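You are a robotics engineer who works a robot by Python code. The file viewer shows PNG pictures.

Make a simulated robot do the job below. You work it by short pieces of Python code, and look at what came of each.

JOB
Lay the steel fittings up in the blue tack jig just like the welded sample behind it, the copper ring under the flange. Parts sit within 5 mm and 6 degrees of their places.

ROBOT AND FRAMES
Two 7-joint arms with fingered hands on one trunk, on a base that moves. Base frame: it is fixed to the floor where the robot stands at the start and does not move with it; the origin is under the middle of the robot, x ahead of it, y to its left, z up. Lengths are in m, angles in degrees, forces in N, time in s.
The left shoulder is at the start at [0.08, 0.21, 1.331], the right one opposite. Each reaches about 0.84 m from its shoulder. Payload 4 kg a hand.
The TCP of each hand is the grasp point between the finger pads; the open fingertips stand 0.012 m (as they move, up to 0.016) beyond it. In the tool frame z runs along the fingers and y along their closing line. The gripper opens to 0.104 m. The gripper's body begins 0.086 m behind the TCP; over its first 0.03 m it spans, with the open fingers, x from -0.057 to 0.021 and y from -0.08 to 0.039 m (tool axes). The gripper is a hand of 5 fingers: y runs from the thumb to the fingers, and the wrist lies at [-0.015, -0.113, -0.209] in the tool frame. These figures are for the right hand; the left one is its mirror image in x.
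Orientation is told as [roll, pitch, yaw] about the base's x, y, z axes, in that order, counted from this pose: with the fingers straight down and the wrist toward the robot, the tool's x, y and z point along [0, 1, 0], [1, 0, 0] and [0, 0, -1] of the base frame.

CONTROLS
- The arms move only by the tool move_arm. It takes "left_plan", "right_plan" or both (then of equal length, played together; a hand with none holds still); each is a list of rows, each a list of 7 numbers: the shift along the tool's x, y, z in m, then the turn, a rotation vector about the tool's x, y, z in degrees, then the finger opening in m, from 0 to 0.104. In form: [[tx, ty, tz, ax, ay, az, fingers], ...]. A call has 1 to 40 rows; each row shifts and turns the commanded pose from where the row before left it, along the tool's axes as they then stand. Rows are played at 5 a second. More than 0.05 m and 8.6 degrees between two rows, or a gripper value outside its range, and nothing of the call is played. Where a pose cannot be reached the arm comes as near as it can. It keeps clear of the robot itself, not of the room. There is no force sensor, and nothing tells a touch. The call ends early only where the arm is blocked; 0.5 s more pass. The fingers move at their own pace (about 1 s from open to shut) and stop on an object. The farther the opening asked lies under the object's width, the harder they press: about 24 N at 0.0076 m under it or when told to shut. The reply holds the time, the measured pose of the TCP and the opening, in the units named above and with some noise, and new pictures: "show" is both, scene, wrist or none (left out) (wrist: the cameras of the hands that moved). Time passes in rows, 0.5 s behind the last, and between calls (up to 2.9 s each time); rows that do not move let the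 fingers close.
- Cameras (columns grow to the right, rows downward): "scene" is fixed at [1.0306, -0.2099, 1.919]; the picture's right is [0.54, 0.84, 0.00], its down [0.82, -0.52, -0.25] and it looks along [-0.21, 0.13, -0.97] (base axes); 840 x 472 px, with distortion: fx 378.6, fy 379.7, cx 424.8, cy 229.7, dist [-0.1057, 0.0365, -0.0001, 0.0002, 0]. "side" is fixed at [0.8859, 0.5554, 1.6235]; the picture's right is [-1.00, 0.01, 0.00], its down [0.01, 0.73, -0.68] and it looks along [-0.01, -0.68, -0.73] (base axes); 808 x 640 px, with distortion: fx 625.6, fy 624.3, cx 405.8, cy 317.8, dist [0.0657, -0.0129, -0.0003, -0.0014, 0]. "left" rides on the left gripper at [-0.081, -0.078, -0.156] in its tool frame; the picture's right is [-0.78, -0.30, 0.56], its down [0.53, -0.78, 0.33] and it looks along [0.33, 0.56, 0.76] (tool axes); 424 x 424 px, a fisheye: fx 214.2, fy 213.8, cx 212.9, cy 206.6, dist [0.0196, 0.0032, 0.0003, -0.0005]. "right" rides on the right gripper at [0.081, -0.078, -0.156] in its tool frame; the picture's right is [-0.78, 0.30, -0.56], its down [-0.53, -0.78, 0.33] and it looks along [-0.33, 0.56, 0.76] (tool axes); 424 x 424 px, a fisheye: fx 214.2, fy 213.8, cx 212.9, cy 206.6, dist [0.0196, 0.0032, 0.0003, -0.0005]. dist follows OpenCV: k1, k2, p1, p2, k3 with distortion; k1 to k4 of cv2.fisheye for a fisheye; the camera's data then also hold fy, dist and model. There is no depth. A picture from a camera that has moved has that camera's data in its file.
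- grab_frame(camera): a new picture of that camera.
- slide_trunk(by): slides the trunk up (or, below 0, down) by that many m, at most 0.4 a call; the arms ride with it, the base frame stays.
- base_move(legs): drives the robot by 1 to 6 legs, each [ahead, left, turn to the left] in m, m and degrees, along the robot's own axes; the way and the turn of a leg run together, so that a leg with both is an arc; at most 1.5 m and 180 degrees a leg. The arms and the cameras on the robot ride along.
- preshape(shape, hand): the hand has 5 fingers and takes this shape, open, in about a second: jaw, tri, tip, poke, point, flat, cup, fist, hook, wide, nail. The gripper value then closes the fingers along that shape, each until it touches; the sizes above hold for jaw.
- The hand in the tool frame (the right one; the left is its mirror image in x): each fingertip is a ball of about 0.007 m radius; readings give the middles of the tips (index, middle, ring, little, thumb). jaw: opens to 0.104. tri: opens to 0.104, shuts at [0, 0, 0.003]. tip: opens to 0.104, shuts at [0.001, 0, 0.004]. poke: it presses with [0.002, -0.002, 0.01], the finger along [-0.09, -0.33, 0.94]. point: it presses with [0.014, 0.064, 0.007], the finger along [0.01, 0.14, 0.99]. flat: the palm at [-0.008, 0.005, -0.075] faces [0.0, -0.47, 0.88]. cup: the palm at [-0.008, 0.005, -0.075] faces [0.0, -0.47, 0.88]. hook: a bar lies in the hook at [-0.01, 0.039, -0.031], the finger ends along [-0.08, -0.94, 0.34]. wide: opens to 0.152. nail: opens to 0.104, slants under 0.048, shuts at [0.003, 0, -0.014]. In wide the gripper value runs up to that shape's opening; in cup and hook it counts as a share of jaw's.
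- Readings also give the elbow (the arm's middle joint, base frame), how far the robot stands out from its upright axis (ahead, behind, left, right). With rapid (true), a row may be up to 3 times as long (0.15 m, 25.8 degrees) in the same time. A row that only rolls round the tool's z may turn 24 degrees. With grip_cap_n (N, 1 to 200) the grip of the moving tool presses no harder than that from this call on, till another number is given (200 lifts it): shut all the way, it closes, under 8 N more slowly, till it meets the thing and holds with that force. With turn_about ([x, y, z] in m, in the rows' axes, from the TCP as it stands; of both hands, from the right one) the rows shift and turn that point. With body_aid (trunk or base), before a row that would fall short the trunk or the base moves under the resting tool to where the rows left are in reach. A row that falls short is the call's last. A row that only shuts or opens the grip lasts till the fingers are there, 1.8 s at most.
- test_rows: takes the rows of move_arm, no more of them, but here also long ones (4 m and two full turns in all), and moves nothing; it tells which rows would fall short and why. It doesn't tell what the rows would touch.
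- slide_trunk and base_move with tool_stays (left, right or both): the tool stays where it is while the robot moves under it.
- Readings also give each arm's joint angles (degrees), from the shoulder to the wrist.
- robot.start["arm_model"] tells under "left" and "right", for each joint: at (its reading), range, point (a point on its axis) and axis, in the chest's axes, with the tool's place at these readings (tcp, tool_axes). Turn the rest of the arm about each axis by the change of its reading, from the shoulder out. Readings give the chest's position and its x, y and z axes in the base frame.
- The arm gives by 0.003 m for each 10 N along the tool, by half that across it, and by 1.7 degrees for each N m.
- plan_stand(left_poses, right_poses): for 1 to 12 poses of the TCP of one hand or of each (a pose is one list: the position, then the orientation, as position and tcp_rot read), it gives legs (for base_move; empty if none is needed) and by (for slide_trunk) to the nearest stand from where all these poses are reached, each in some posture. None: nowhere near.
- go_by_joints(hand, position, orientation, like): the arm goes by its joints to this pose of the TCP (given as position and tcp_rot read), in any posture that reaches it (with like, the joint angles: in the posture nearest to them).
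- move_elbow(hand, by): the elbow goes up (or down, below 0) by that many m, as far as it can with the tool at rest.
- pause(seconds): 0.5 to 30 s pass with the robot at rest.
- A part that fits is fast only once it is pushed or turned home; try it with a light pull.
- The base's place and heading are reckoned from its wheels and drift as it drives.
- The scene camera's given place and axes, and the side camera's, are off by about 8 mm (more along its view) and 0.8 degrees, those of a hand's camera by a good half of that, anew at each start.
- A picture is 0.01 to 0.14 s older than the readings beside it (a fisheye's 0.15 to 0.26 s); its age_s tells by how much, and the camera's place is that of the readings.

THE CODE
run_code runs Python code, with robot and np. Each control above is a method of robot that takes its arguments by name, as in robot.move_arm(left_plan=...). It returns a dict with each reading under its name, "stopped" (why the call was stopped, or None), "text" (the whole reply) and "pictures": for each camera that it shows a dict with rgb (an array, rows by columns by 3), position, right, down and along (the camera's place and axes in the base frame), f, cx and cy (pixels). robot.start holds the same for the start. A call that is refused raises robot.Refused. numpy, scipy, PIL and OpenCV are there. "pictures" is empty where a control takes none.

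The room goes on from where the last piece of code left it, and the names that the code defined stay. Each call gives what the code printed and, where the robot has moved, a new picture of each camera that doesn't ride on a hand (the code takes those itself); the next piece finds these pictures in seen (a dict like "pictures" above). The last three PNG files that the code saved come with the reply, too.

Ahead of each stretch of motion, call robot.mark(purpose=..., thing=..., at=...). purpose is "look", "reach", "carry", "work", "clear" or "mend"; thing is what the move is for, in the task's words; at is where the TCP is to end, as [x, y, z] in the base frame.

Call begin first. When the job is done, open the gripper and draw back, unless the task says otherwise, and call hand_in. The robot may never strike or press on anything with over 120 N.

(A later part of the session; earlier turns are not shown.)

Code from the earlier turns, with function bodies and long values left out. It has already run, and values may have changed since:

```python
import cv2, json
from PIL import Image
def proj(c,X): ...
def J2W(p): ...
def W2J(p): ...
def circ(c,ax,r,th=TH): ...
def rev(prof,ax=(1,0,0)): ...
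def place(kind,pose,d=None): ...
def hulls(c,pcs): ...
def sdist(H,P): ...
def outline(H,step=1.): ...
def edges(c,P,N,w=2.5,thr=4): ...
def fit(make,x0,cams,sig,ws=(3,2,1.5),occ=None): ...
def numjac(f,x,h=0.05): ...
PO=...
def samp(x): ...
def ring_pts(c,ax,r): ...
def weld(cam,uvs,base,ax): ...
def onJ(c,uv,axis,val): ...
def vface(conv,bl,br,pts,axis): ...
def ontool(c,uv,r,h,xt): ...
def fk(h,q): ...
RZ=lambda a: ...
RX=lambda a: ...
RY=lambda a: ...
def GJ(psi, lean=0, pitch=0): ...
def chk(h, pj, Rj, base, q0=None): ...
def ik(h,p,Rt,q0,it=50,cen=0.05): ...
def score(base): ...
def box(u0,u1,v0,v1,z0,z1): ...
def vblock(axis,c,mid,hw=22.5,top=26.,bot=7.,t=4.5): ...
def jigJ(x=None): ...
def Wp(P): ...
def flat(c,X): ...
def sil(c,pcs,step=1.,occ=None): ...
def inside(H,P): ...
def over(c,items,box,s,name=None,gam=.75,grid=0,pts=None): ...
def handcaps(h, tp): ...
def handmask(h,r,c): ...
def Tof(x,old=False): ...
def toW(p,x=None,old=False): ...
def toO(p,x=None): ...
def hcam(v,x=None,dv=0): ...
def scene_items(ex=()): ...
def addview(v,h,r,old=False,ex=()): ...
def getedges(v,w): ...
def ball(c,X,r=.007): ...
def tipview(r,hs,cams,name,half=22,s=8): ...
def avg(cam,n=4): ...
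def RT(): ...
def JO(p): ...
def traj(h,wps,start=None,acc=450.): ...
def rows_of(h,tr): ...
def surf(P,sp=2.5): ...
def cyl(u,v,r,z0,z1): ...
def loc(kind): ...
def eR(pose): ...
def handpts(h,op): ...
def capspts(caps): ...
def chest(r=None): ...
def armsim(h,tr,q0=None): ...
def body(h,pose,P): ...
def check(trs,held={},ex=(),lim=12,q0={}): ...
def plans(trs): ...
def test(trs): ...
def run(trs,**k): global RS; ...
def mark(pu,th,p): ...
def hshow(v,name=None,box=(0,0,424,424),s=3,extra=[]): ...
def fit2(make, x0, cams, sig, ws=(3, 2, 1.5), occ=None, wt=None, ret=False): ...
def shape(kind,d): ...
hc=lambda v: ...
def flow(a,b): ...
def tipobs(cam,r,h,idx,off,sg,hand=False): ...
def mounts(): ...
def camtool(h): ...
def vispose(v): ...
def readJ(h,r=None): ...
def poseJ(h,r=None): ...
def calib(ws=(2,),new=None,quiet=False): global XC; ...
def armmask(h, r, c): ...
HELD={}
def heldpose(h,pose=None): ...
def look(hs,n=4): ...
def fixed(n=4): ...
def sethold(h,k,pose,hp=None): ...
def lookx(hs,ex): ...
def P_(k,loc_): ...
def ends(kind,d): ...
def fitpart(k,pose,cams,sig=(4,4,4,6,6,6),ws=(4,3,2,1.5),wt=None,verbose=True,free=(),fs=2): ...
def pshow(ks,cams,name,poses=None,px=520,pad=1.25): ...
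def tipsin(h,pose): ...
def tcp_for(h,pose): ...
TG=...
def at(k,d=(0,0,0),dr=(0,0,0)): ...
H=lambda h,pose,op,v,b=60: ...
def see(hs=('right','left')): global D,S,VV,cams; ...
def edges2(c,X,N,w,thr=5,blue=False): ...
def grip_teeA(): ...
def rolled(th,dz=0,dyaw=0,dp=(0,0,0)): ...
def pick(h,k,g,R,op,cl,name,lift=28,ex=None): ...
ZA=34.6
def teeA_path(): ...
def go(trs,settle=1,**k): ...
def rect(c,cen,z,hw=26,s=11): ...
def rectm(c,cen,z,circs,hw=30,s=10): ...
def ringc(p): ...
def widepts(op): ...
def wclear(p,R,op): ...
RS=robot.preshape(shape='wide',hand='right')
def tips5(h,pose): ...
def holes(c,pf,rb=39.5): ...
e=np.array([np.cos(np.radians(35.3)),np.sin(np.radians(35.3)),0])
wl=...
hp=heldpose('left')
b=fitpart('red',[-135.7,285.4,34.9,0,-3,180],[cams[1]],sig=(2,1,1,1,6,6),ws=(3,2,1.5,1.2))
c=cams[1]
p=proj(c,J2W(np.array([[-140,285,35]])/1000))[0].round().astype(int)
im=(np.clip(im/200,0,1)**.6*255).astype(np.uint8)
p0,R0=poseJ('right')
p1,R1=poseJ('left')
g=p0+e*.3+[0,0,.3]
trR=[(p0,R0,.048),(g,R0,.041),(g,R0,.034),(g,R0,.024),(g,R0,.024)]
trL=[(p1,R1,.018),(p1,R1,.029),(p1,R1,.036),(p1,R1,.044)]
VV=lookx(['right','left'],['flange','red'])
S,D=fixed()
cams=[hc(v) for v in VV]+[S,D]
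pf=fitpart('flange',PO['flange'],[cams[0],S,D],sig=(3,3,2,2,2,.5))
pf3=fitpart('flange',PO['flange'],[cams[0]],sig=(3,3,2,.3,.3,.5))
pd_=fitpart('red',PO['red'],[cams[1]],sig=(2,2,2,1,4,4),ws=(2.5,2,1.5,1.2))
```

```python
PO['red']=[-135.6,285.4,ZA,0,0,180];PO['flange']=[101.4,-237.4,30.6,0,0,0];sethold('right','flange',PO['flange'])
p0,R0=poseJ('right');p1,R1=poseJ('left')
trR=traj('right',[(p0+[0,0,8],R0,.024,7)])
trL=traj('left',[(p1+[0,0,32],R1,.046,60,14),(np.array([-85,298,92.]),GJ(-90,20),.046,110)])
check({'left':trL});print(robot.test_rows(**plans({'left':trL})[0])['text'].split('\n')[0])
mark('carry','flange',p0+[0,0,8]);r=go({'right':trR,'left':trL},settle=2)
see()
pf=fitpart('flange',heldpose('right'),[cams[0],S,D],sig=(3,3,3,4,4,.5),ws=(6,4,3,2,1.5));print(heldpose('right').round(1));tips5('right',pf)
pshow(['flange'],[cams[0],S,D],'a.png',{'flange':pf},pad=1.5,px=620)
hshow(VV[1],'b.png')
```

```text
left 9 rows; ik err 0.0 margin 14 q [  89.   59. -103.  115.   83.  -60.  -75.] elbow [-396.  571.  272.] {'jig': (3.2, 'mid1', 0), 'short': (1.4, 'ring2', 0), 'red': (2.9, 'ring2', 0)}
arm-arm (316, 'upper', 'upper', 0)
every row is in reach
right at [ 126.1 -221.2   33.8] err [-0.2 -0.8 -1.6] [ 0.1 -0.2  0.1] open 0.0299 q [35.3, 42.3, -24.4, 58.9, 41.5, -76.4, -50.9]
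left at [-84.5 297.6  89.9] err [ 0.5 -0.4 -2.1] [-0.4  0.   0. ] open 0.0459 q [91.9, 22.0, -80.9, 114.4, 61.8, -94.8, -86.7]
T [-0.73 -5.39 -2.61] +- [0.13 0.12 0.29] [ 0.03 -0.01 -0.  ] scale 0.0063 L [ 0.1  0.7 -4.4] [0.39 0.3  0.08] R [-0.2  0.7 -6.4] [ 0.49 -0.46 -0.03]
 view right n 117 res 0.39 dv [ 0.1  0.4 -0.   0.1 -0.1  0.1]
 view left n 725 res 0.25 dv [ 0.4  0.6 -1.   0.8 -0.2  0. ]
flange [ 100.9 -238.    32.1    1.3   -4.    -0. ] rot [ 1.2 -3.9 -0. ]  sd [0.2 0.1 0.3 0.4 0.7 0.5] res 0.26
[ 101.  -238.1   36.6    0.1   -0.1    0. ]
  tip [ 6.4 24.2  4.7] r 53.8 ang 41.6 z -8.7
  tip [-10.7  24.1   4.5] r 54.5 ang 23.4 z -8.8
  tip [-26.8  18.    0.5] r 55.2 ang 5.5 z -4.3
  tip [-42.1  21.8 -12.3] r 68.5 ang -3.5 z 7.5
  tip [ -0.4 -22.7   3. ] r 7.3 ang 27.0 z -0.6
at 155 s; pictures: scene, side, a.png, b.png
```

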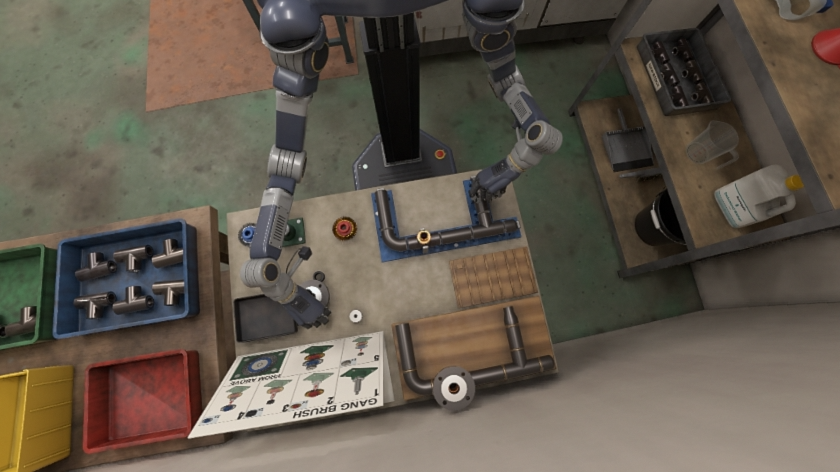

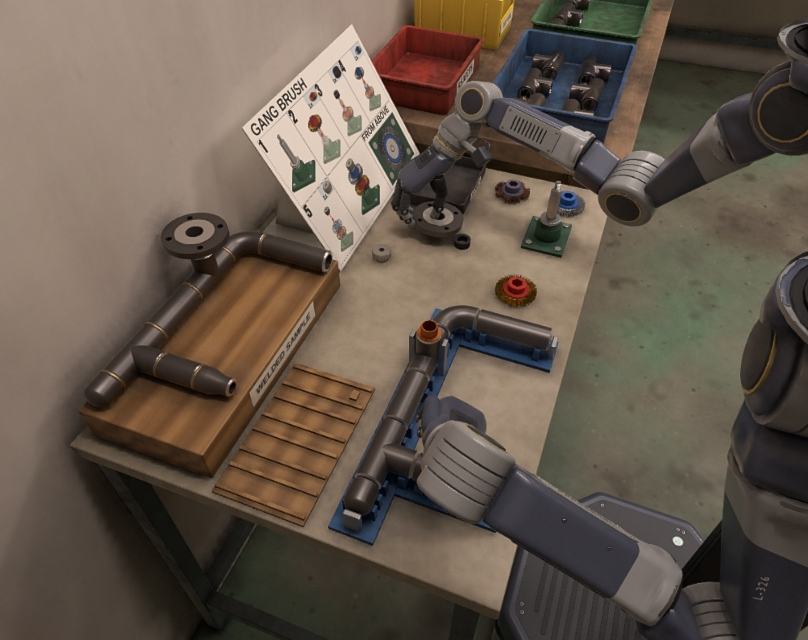

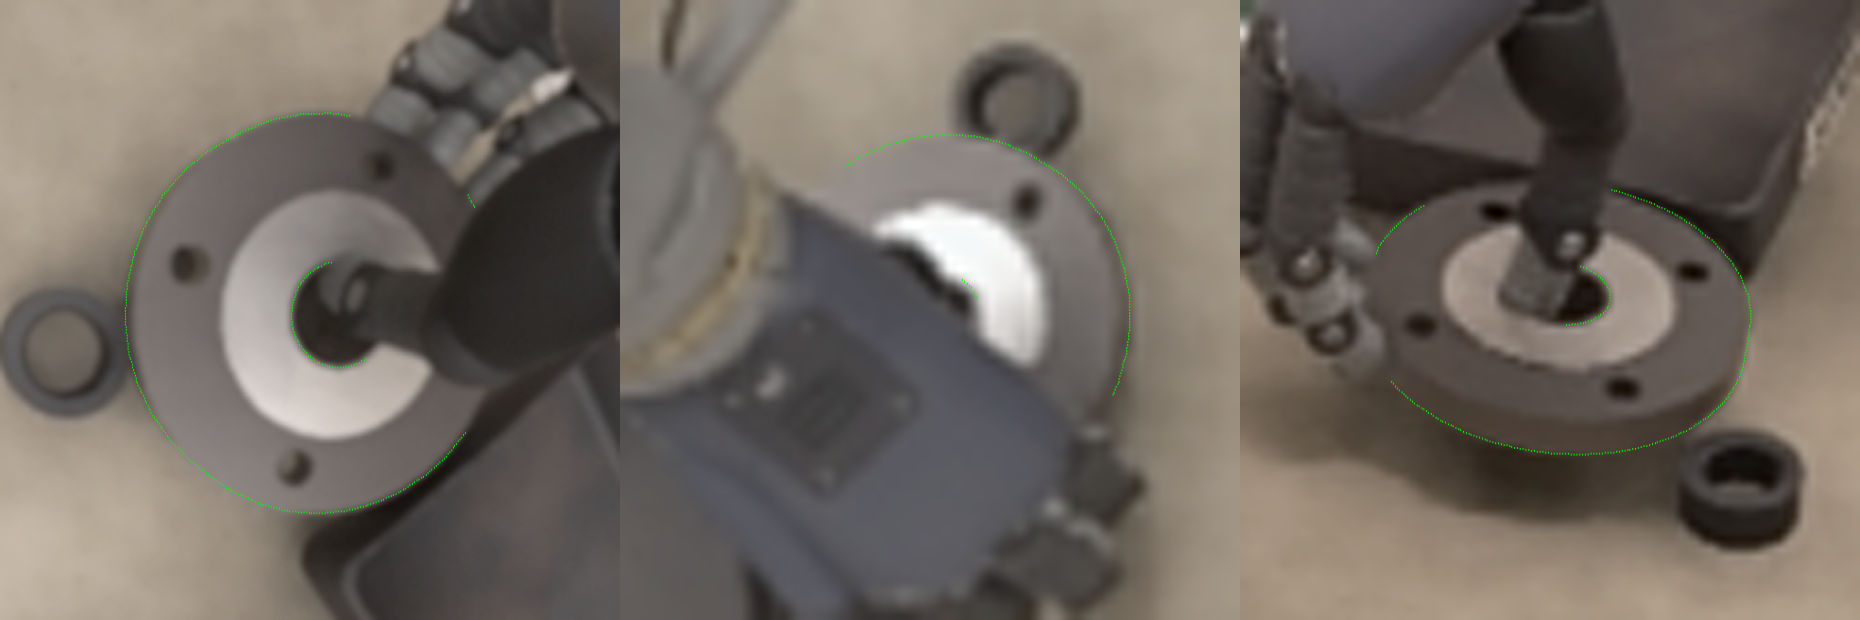

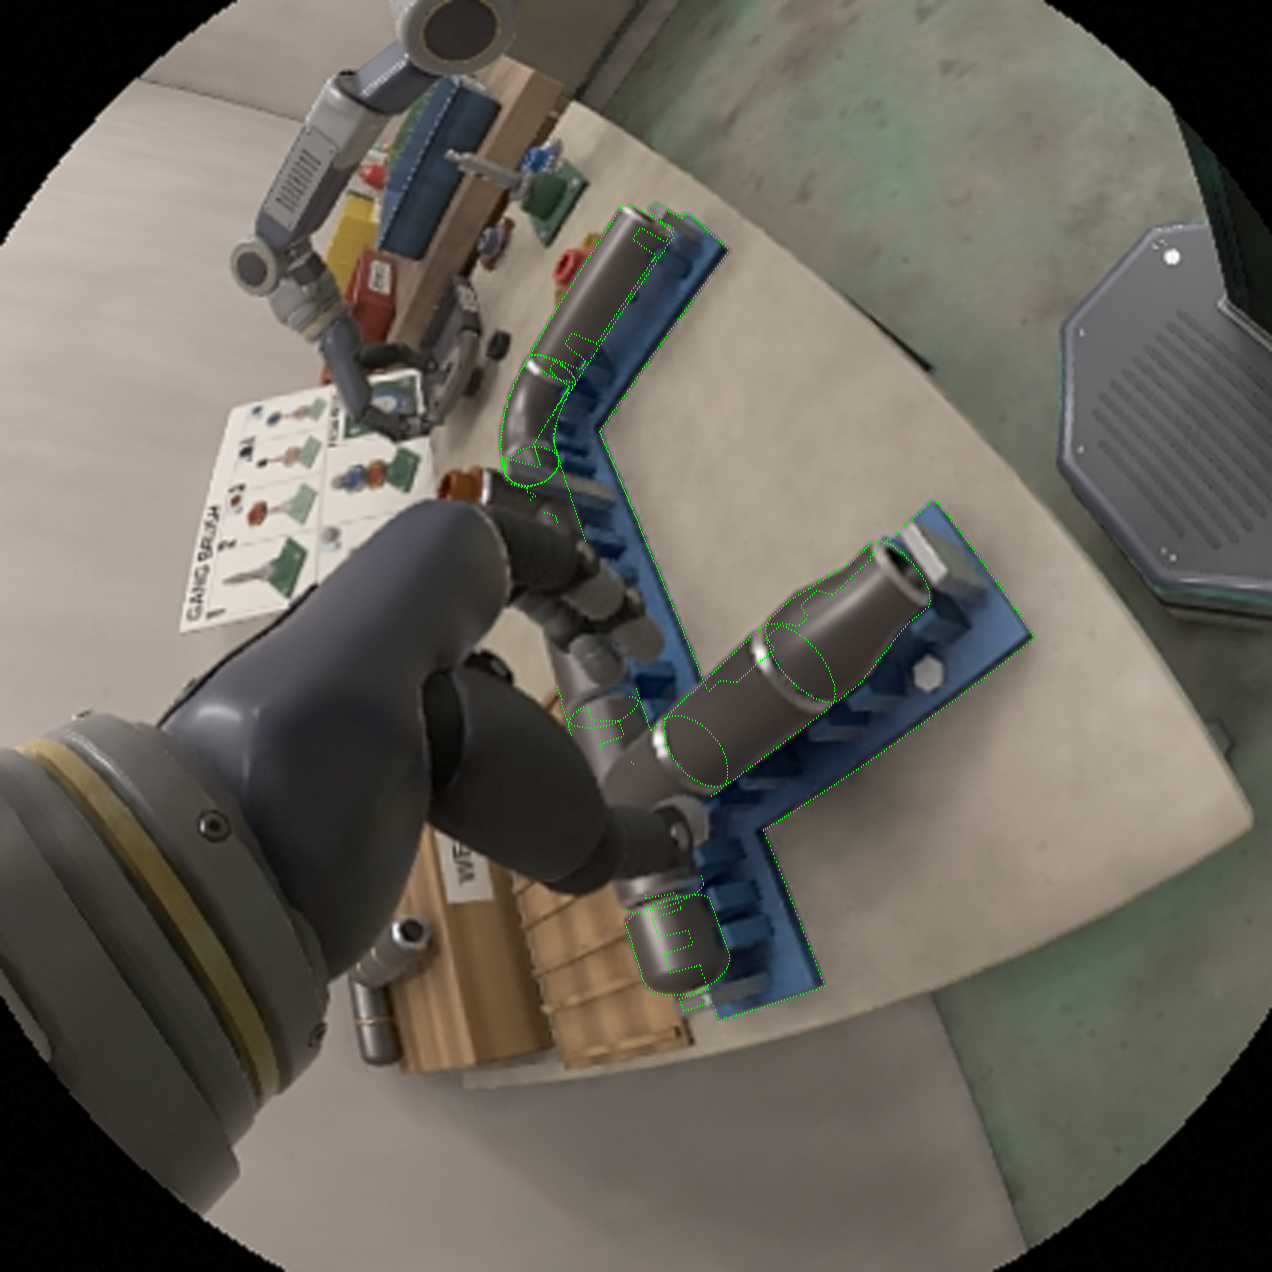

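```python
p0,R0=poseJ('right')
g=p0+[0,0,-5.5]
trR=[(p0,R0,.024),(p0+[0,0,-2],R0,.024),(p0+[0,0,-4],R0,.024),(g,R0,.024),(g,R0,.031),(g,R0,.037),(g,R0,.046)]
mark('mend','flange',g);r=run({'right':trR})
del HELD['right']
VV=lookx(['right'],['flange']);S,D=fixed();cams=[hc(v) for v in VV]+[S,D]
pf=fitpart('flange',PO['flange'],cams,sig=(3,3,2,2,2,.5));tips5('right',pf)
for c in cams:print(holes(c,pf))
pshow(['flange'],cams,'a.png',{'flange':pf},pad=1.5,px=620)
```

```text
right at [ 126.6 -221.1   30.9] err [0.8 0.  3. ] [-0.   0.3 -0.1] open 0.0466 q [34.9, 42.4, -24.5, 57.9, 41.4, -75.8, -51.1]
T [-0.72 -5.39 -2.62] +- [0.13 0.12 0.29] [ 0.03 -0.01 -0.  ] scale 0.0063 L [ 0.1  0.7 -4.4] [0.39 0.3  0.08] R [-0.2  0.7 -6.4] [ 0.48 -0.46 -0.03]
 view right n 98 res 0.21 dv [ 0.   0.  -0.2 -0.1  0.1  0. ]
flange [ 103.1 -235.9   30.2   -1.     0.2    0. ] rot [-1.   0.2  0. ]  sd [0.2 0.1 0.2 0.4 0.6 0.5] res 0.13
  tip [ 5.4 29.9  3.2] r 58.2 ang 39.7 z -5.7
  tip [-10.9  30.1   4.4] r 59.3 ang 23.8 z -7.1
  tip [-28.2  29.8   0. ] r 65.0 ang 8.6 z -2.9
  tip [-42.1  31.5 -11.7] r 74.3 ang -0.3 z 8.5
  tip [  0.  -30.2   3.1] r 2.2 ang -120.2 z -2.0
[(np.float64(43.5), np.float64(43.5), 21), (np.float64(135.0), np.float64(45.0), 42), (np.float64(226.0), np.float64(46.0), 37)]
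[(np.float64(42.0), np.float64(42.0), 10), (np.float64(134.0), np.float64(44.0), 58)]
[(np.float64(42.0), np.float64(42.0), 41), (np.float64(134.5), np.float64(44.5), 41), (np.float64(224.5), np.float64(44.5), 49), (np.float64(315.0), np.float64(45.0), 48)]
at 157 s; pictures: scene, side, a.png
```

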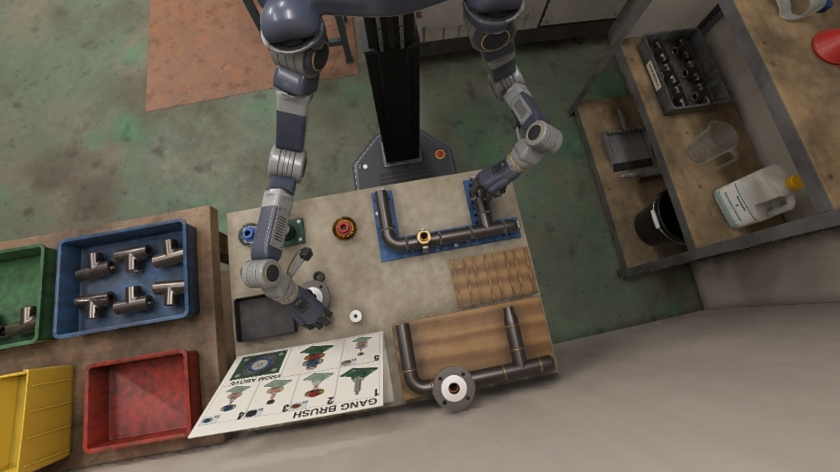

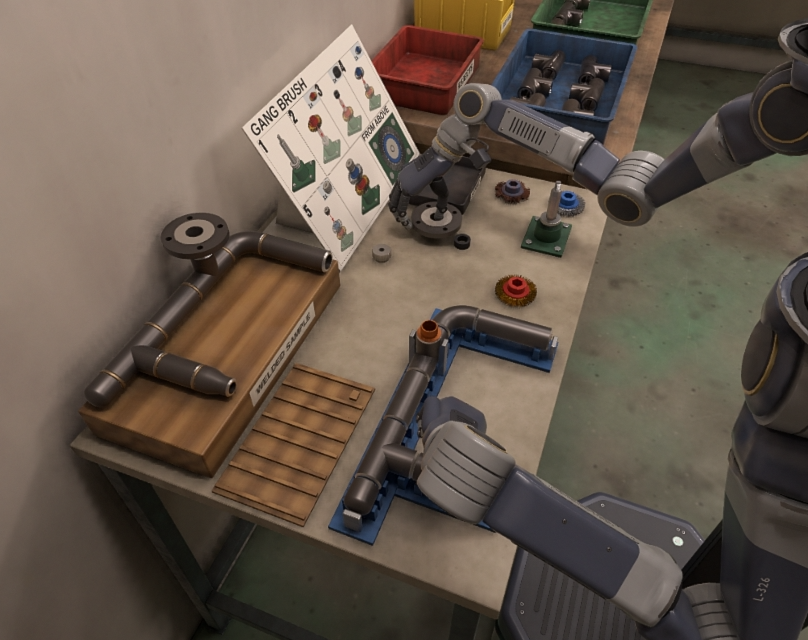

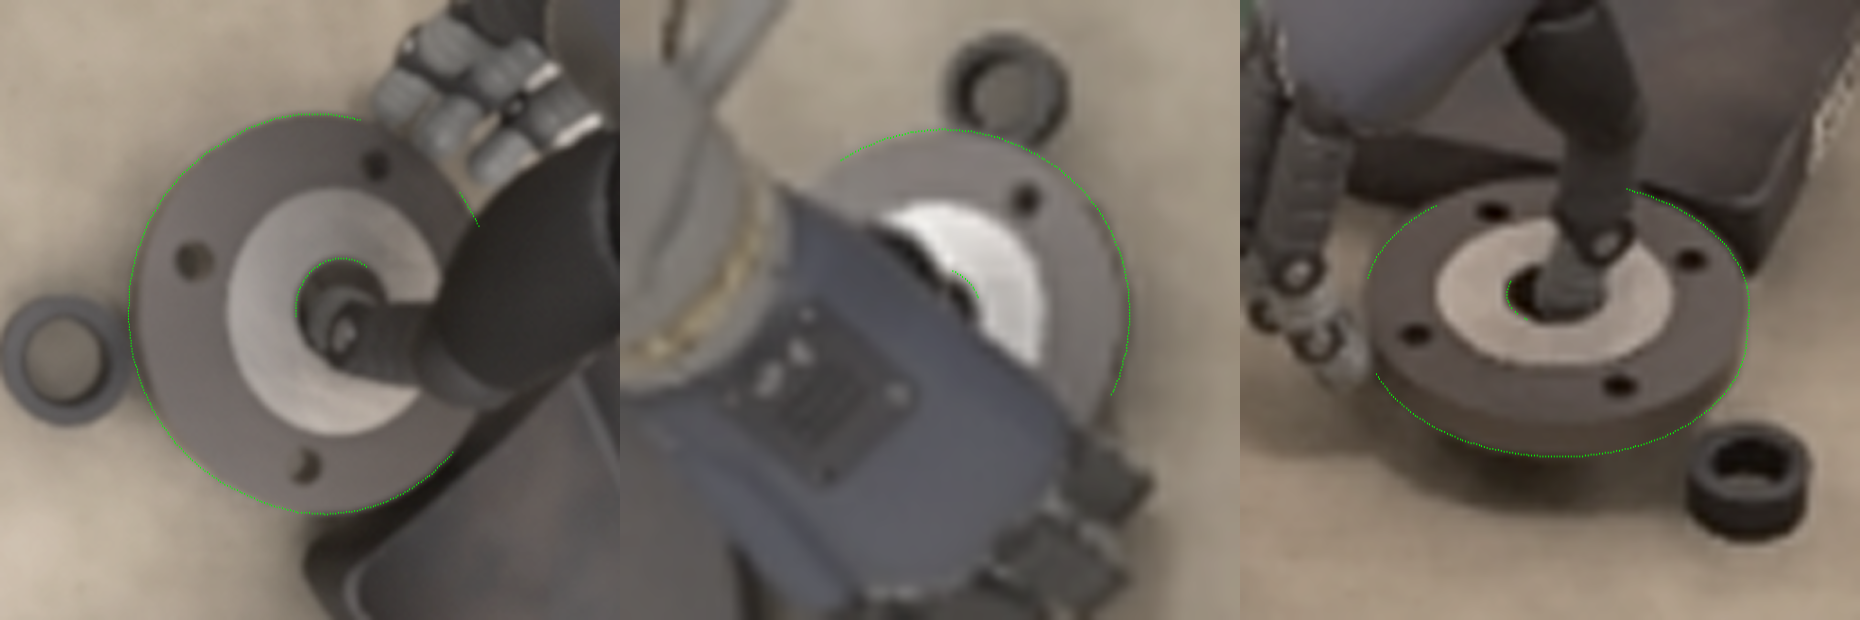

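```python
PO['flange']=[103.1,-235.9,30.2,0,0,0]
p0,R0=poseJ('right');Rf=GJ(35.3,0,-4.9);fc=np.array(PO['flange'][:3])
g=fc-e*6+Rf[:,0]*2+[0,0,-10.2]
trR=traj('right',[(p0+[0,0,16],R0,.048,50,8),(g+[0,0,33],Rf,.122,70,8),(g+[0,0,14],Rf,.124,45,0),(g,Rf,.124,35)])
for p,R,o in trR:
    y=o*500+7;z=3.3-max(0,o*1000-104)/48*16
    th=p+R@[0,-y,z]-fc;fi=p+R@[-3,y,z+1]-fc
    print(round(o,3),'thumb r,z',np.hypot(*th[:2]).round(1),th[2].round(1),'fing',np.hypot(*fi[:2]).round(1),fi[2].round(1))
print(wclear(g,Rf,124))
```

```text
0.046 thumb r,z 2.1 -2.2 fing 58.0 -7.6
0.047 thumb r,z 2.6 5.9 fing 58.5 0.4
0.052 thumb r,z 7.2 12.9 fing 59.2 7.7
0.071 thumb r,z 24.9 15.1 fing 60.1 12.0
0.091 thumb r,z 44.5 15.2 fing 61.0 16.3
0.112 thumb r,z 64.0 16.9 fing 61.6 23.9
0.122 thumb r,z 73.4 15.2 fing 61.8 25.5
0.123 thumb r,z 74.7 7.7 fing 62.2 18.5
0.124 thumb r,z 75.1 -0.0 fing 62.6 10.8
0.124 thumb r,z 75.1 -6.6 fing 62.6 4.2
0.124 thumb r,z 75.1 -12.7 fing 62.6 -1.9
{'tray': 21.5, 'bits': 42.3}
at 157 s; pictures: none, as the robot has not moved
```

```python
mark('mend','flange',g);r=go({'right':trR},settle=2)
VV=lookx(['right'],['flange']);S,D=fixed();cams=[hc(v) for v in VV]+[S,D]
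pf=fitpart('flange',PO['flange'],cams,sig=(3,3,1,.5,.5,.5));tips5('right',pf)
def big(name,cen,cs,hf=(75,42),s=(6,11)):
    ims=[]
    for c,h,k in zip(cs,hf,s):
        p=proj(c,J2W(np.array([cen],float)/1000))[0].round().astype(int)
        im=c['rgb'][p[1]-h:p[1]+h,p[0]-h:p[0]+h].astype(np.float32);im=(np.clip(im/215,0,1)**.7*255).astype(np.uint8)
        ims.append(cv2.resize(im,(900,900),interpolation=cv2.INTER_LANCZOS4))
    Image.fromarray(np.hstack(ims)).save(name)
big('a.png',pf[:3]+[-4,-3,8],[cams[0],D],hf=(100,46))
```

```text
right at [  96.7 -237.2   22.9] err [-0.3  0.5  2.9] [-0.3  0.1 -0.2] open 0.1225 q [41.7, 33.7, -20.5, 65.4, 47.1, -75.1, -60.7]
T [-0.72 -5.39 -2.62] +- [0.13 0.12 0.29] [ 0.03 -0.01 -0.  ] scale 0.0063 L [ 0.1  0.7 -4.4] [0.39 0.3  0.08] R [-0.2  0.7 -6.4] [ 0.48 -0.46 -0.03]
 view right n 167 res 0.3 dv [ 0.2  0.3  0.   0.1 -0.2  0. ]
flange [ 103.9 -237.2   30.2   -0.1   -0.3    0. ] rot [-0.1 -0.3  0. ]  sd [0.2 0.1 0.2 0.3 0.3 0.5] res 0.25
  tip [ 6.4 67.6 -2.4] r 61.9 ang 44.8 z 0.6
  tip [-11.8  69.5  -2. ] r 63.4 ang 28.0 z 0.3
  tip [-27.   69.1  -5.4] r 66.4 ang 14.8 z 3.6
  tip [-42.1  63.3 -22.3] r 67.1 ang 0.4 z 20.0
  tip [ -0.4 -69.4  -3.5] r 75.7 ang -147.6 z -9.2
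at 159 s; pictures: scene, side, a.png
```

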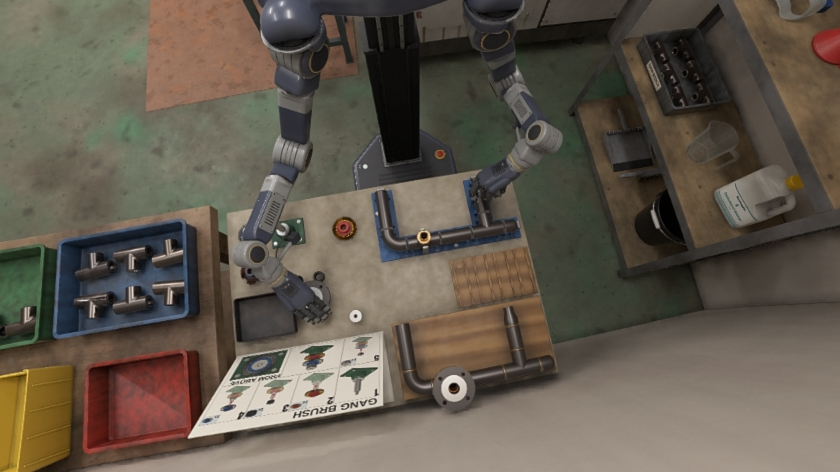

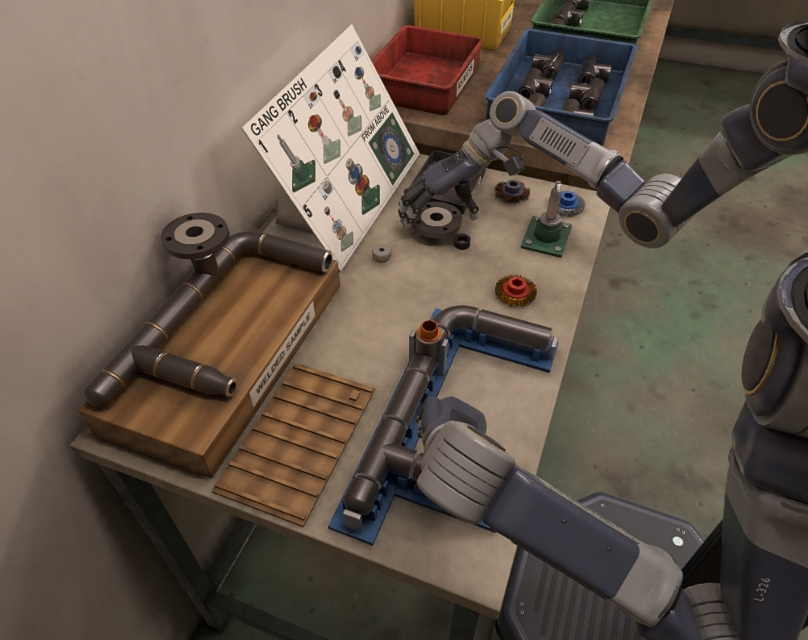

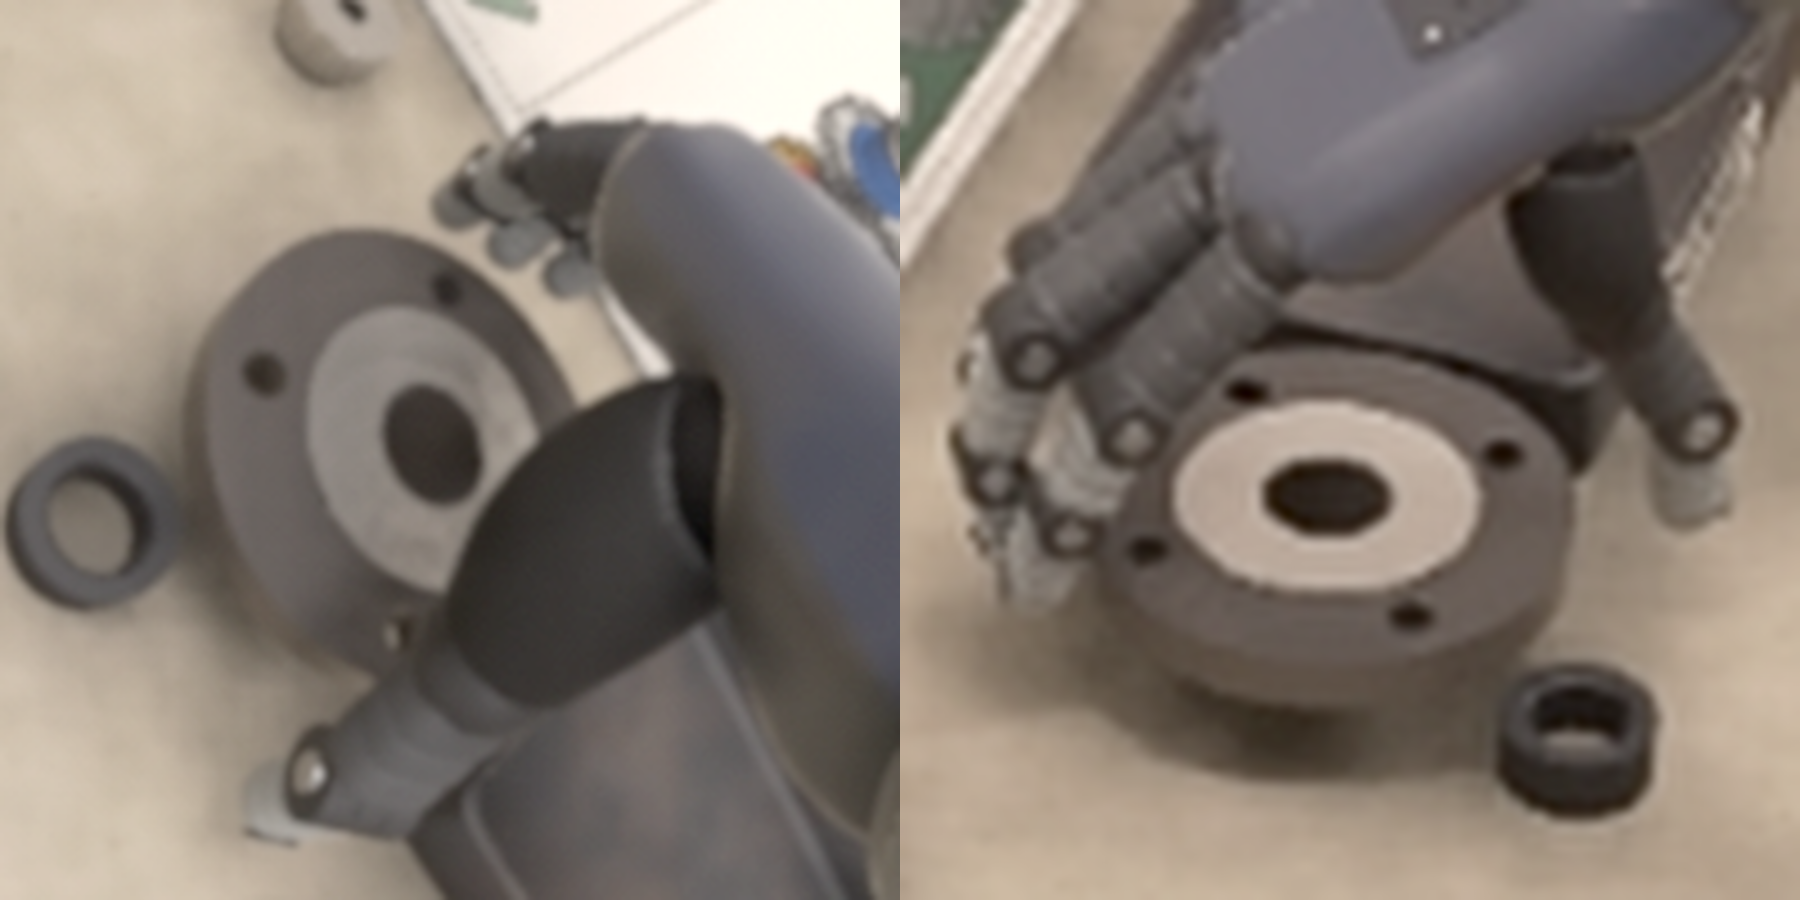

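```python
PO['flange']=[103.5,-236.6,30.2,0,0,0]
p0,R0=poseJ('right');g=p0+[0,0,-4.2]
trR=[(p0,R0,.124),(p0+[0,0,-2.5],R0,.118),(g,R0,.108),(g,R0,.098),(g,R0,.088),(g,R0,.075),(g,R0,.075)]
mark('reach','flange',g);r=run({'right':trR})
VV=lookx(['right'],['flange']);S,D=fixed();cams=[hc(v) for v in VV]+[S,D]
pf=fitpart('flange',PO['flange'],cams,sig=(5,5,2,3,3,.5),ws=(6,4,3,2,1.5));tips5('right',pf)
big('a.png',np.array(PO['flange'][:3])+[-4,-3,8],[cams[0],D],hf=(100,46));pshow(['flange'],cams,'b.png',{'flange':pf},pad=1.5)
```

```text
right at [  96.9 -237.9   20.1] err [ 0.3 -0.4  1.4] [-0. -0. -0.] open 0.0974 q [41.6, 33.8, -20.5, 64.7, 47.2, -74.8, -61.1]
T [-0.72 -5.39 -2.61] +- [0.13 0.12 0.29] [ 0.03 -0.01 -0.  ] scale 0.0063 L [ 0.1  0.7 -4.4] [0.39 0.3  0.08] R [-0.2  0.7 -6.4] [ 0.48 -0.46 -0.03]
 view right n 154 res 0.28 dv [-0.3  0.1 -0.4 -0.1  0.2  0.2]
flange [ 103.9 -237.6   29.8   -0.5   -0.4   -0. ] rot [-0.5 -0.4 -0. ]  sd [0.2 0.1 0.3 0.5 0.5 0.5] res 0.24
  tip [ 6.9 59.9  2. ] r 55.6 ang 45.8 z -6.7
  tip [-11.3  58.2   2.9] r 53.6 ang 26.7 z -7.9
  tip [-28.3  52.4   0.1] r 53.2 ang 7.3 z -5.7
  tip [-43.   51.1 -15.8] r 59.6 ang -6.6 z 9.9
  tip [  1.2 -50.    4.1] r 54.9 ang -149.8 z -17.7
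at 161 s; pictures: scene, side, a.png, b.png
```

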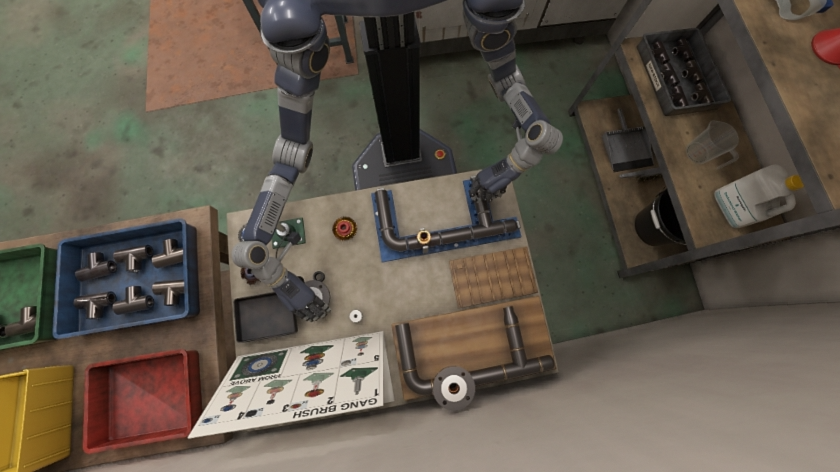

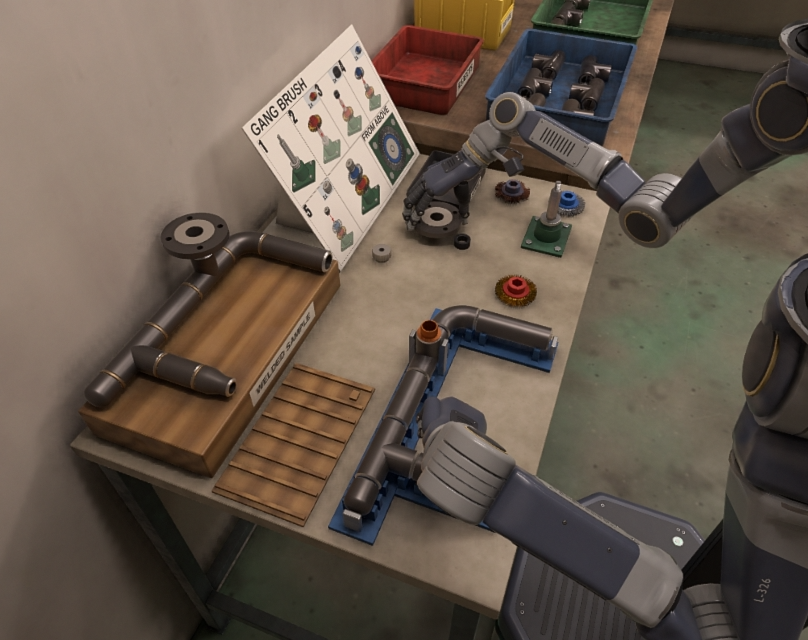

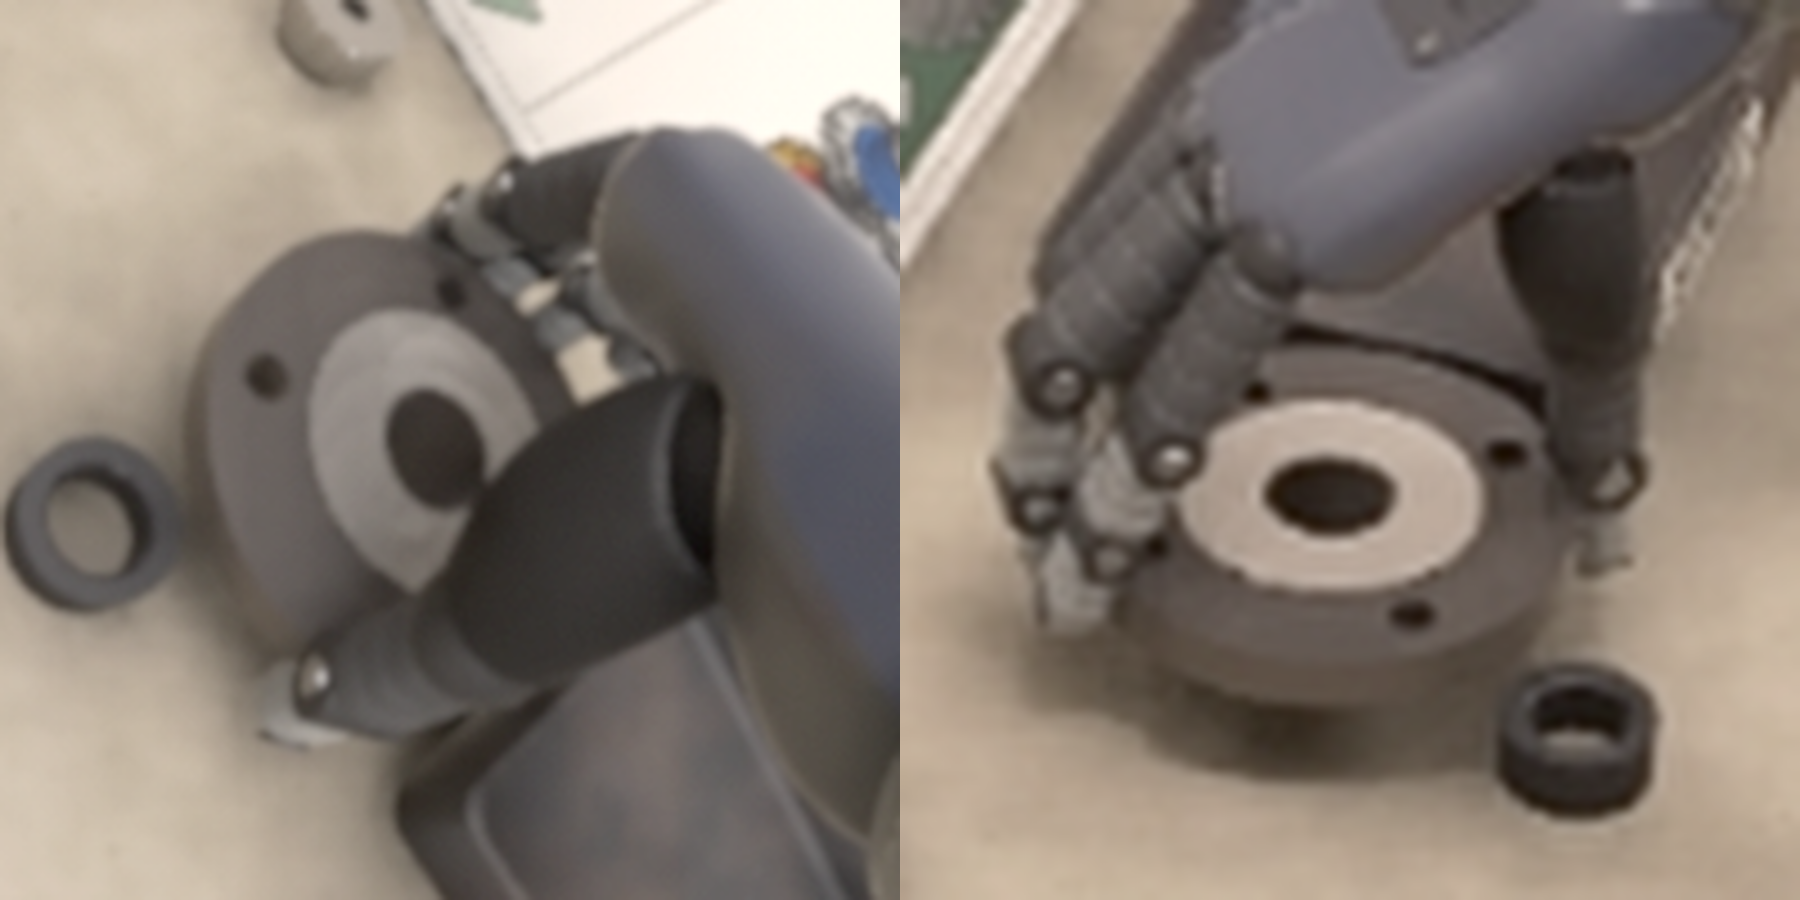

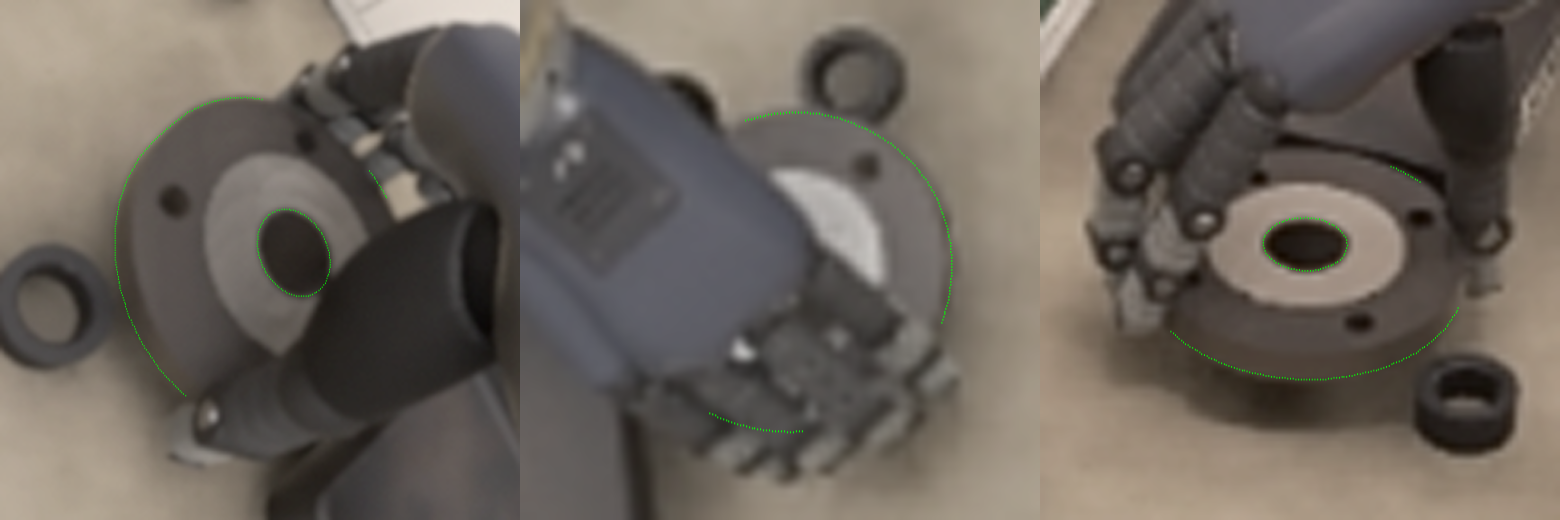

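```python
PO['flange']=[103.8,-237.4,30.0,0,0,0];sethold('right','flange',PO['flange'])
def inhand(pf):
    p,R=poseJ('right');n=R.T@eR(pf)[:,2];return (R.T@(np.array(pf[:3])-p)).round(1),np.degrees(np.arcsin(n[:2])).round(1)
a0=fitpart('flange',PO['flange'],[cams[0]],sig=(3,3,3,3,3,.5));print(inhand(a0));REF=cams[0]['rgb'].copy()
p0,R0=poseJ('right')
trR=traj('right',[(p0+[0,0,7],R0,.075,7)])
mark('carry','flange',p0+[0,0,7]);r=go({'right':trR},settle=2)
see(['right'])
pf=fitpart('flange',heldpose('right'),cams,sig=(4,4,4,4,4,.5),ws=(6,4,3,2,1.5));print(heldpose('right').round(1));tips5('right',pf)
a1=fitpart('flange',pf,[cams[0]],sig=(3,3,3,3,3,.5));print(inhand(a1))
big('a.png',np.array(PO['flange'][:3])+[-4,-3,8],[cams[0],D],hf=(100,46));pshow(['flange'],cams,'b.png',{'flange':pf},pad=1.5)
```

```text
flange [ 103.1 -238.    30.9    0.3    0.2   -0. ] rot [ 0.3  0.2 -0. ]  sd [0.6 0.2 0.7 0.7 0.6 0.5] res 0.14
(array([ -3.2,   5.2, -10.3]), array([-0.5,  4.6]))
right at [  95.8 -238.6   21.5] err [-1.9 -0.8 -5.6] [0.2 0.1 0. ] open 0.0977 q [41.8, 33.6, -20.4, 65.4, 47.1, -75.4, -60.8]
T [-0.72 -5.39 -2.61] +- [0.13 0.12 0.29] [ 0.03 -0.01 -0.  ] scale 0.0062 L [ 0.1  0.7 -4.4] [0.39 0.3  0.08] R [-0.2  0.7 -6.4] [ 0.48 -0.46 -0.03]
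 view right n 170 res 0.29 dv [ 0.   0.6 -0.   0.1 -0.1  0.1]
flange [ 101.9 -238.3   29.9   -0.8    0.2    0. ] rot [-1.   0.1  0. ]  sd [0.2 0.1 0.3 0.5 0.4 0.5] res 0.13
[ 102.4 -237.9   30.5    0.3    0.1    0. ]
  tip [ 6.2 58.5  2.6] r 54.7 ang 45.1 z -6.3
  tip [-11.3  58.2   2.9] r 54.2 ang 26.6 z -6.9
  tip [-27.1  53.5   1.2] r 54.3 ang 9.1 z -5.8
  tip [-43.   51.1 -15.8] r 60.1 ang -6.6 z 10.7
  tip [ -0.1 -49.5   4.7] r 53.5 ang -148.4 z -18.5
flange [ 101.7 -238.4   30.1    0.     0.4    0. ] rot [0.8 0.2 0. ]  sd [0.6 0.2 0.7 0.7 0.5 0.5] res 0.13
(array([-3.2,  5.2, -9. ]), array([-0.1,  5. ]))
at 163 s; pictures: scene, side, a.png, b.png
```

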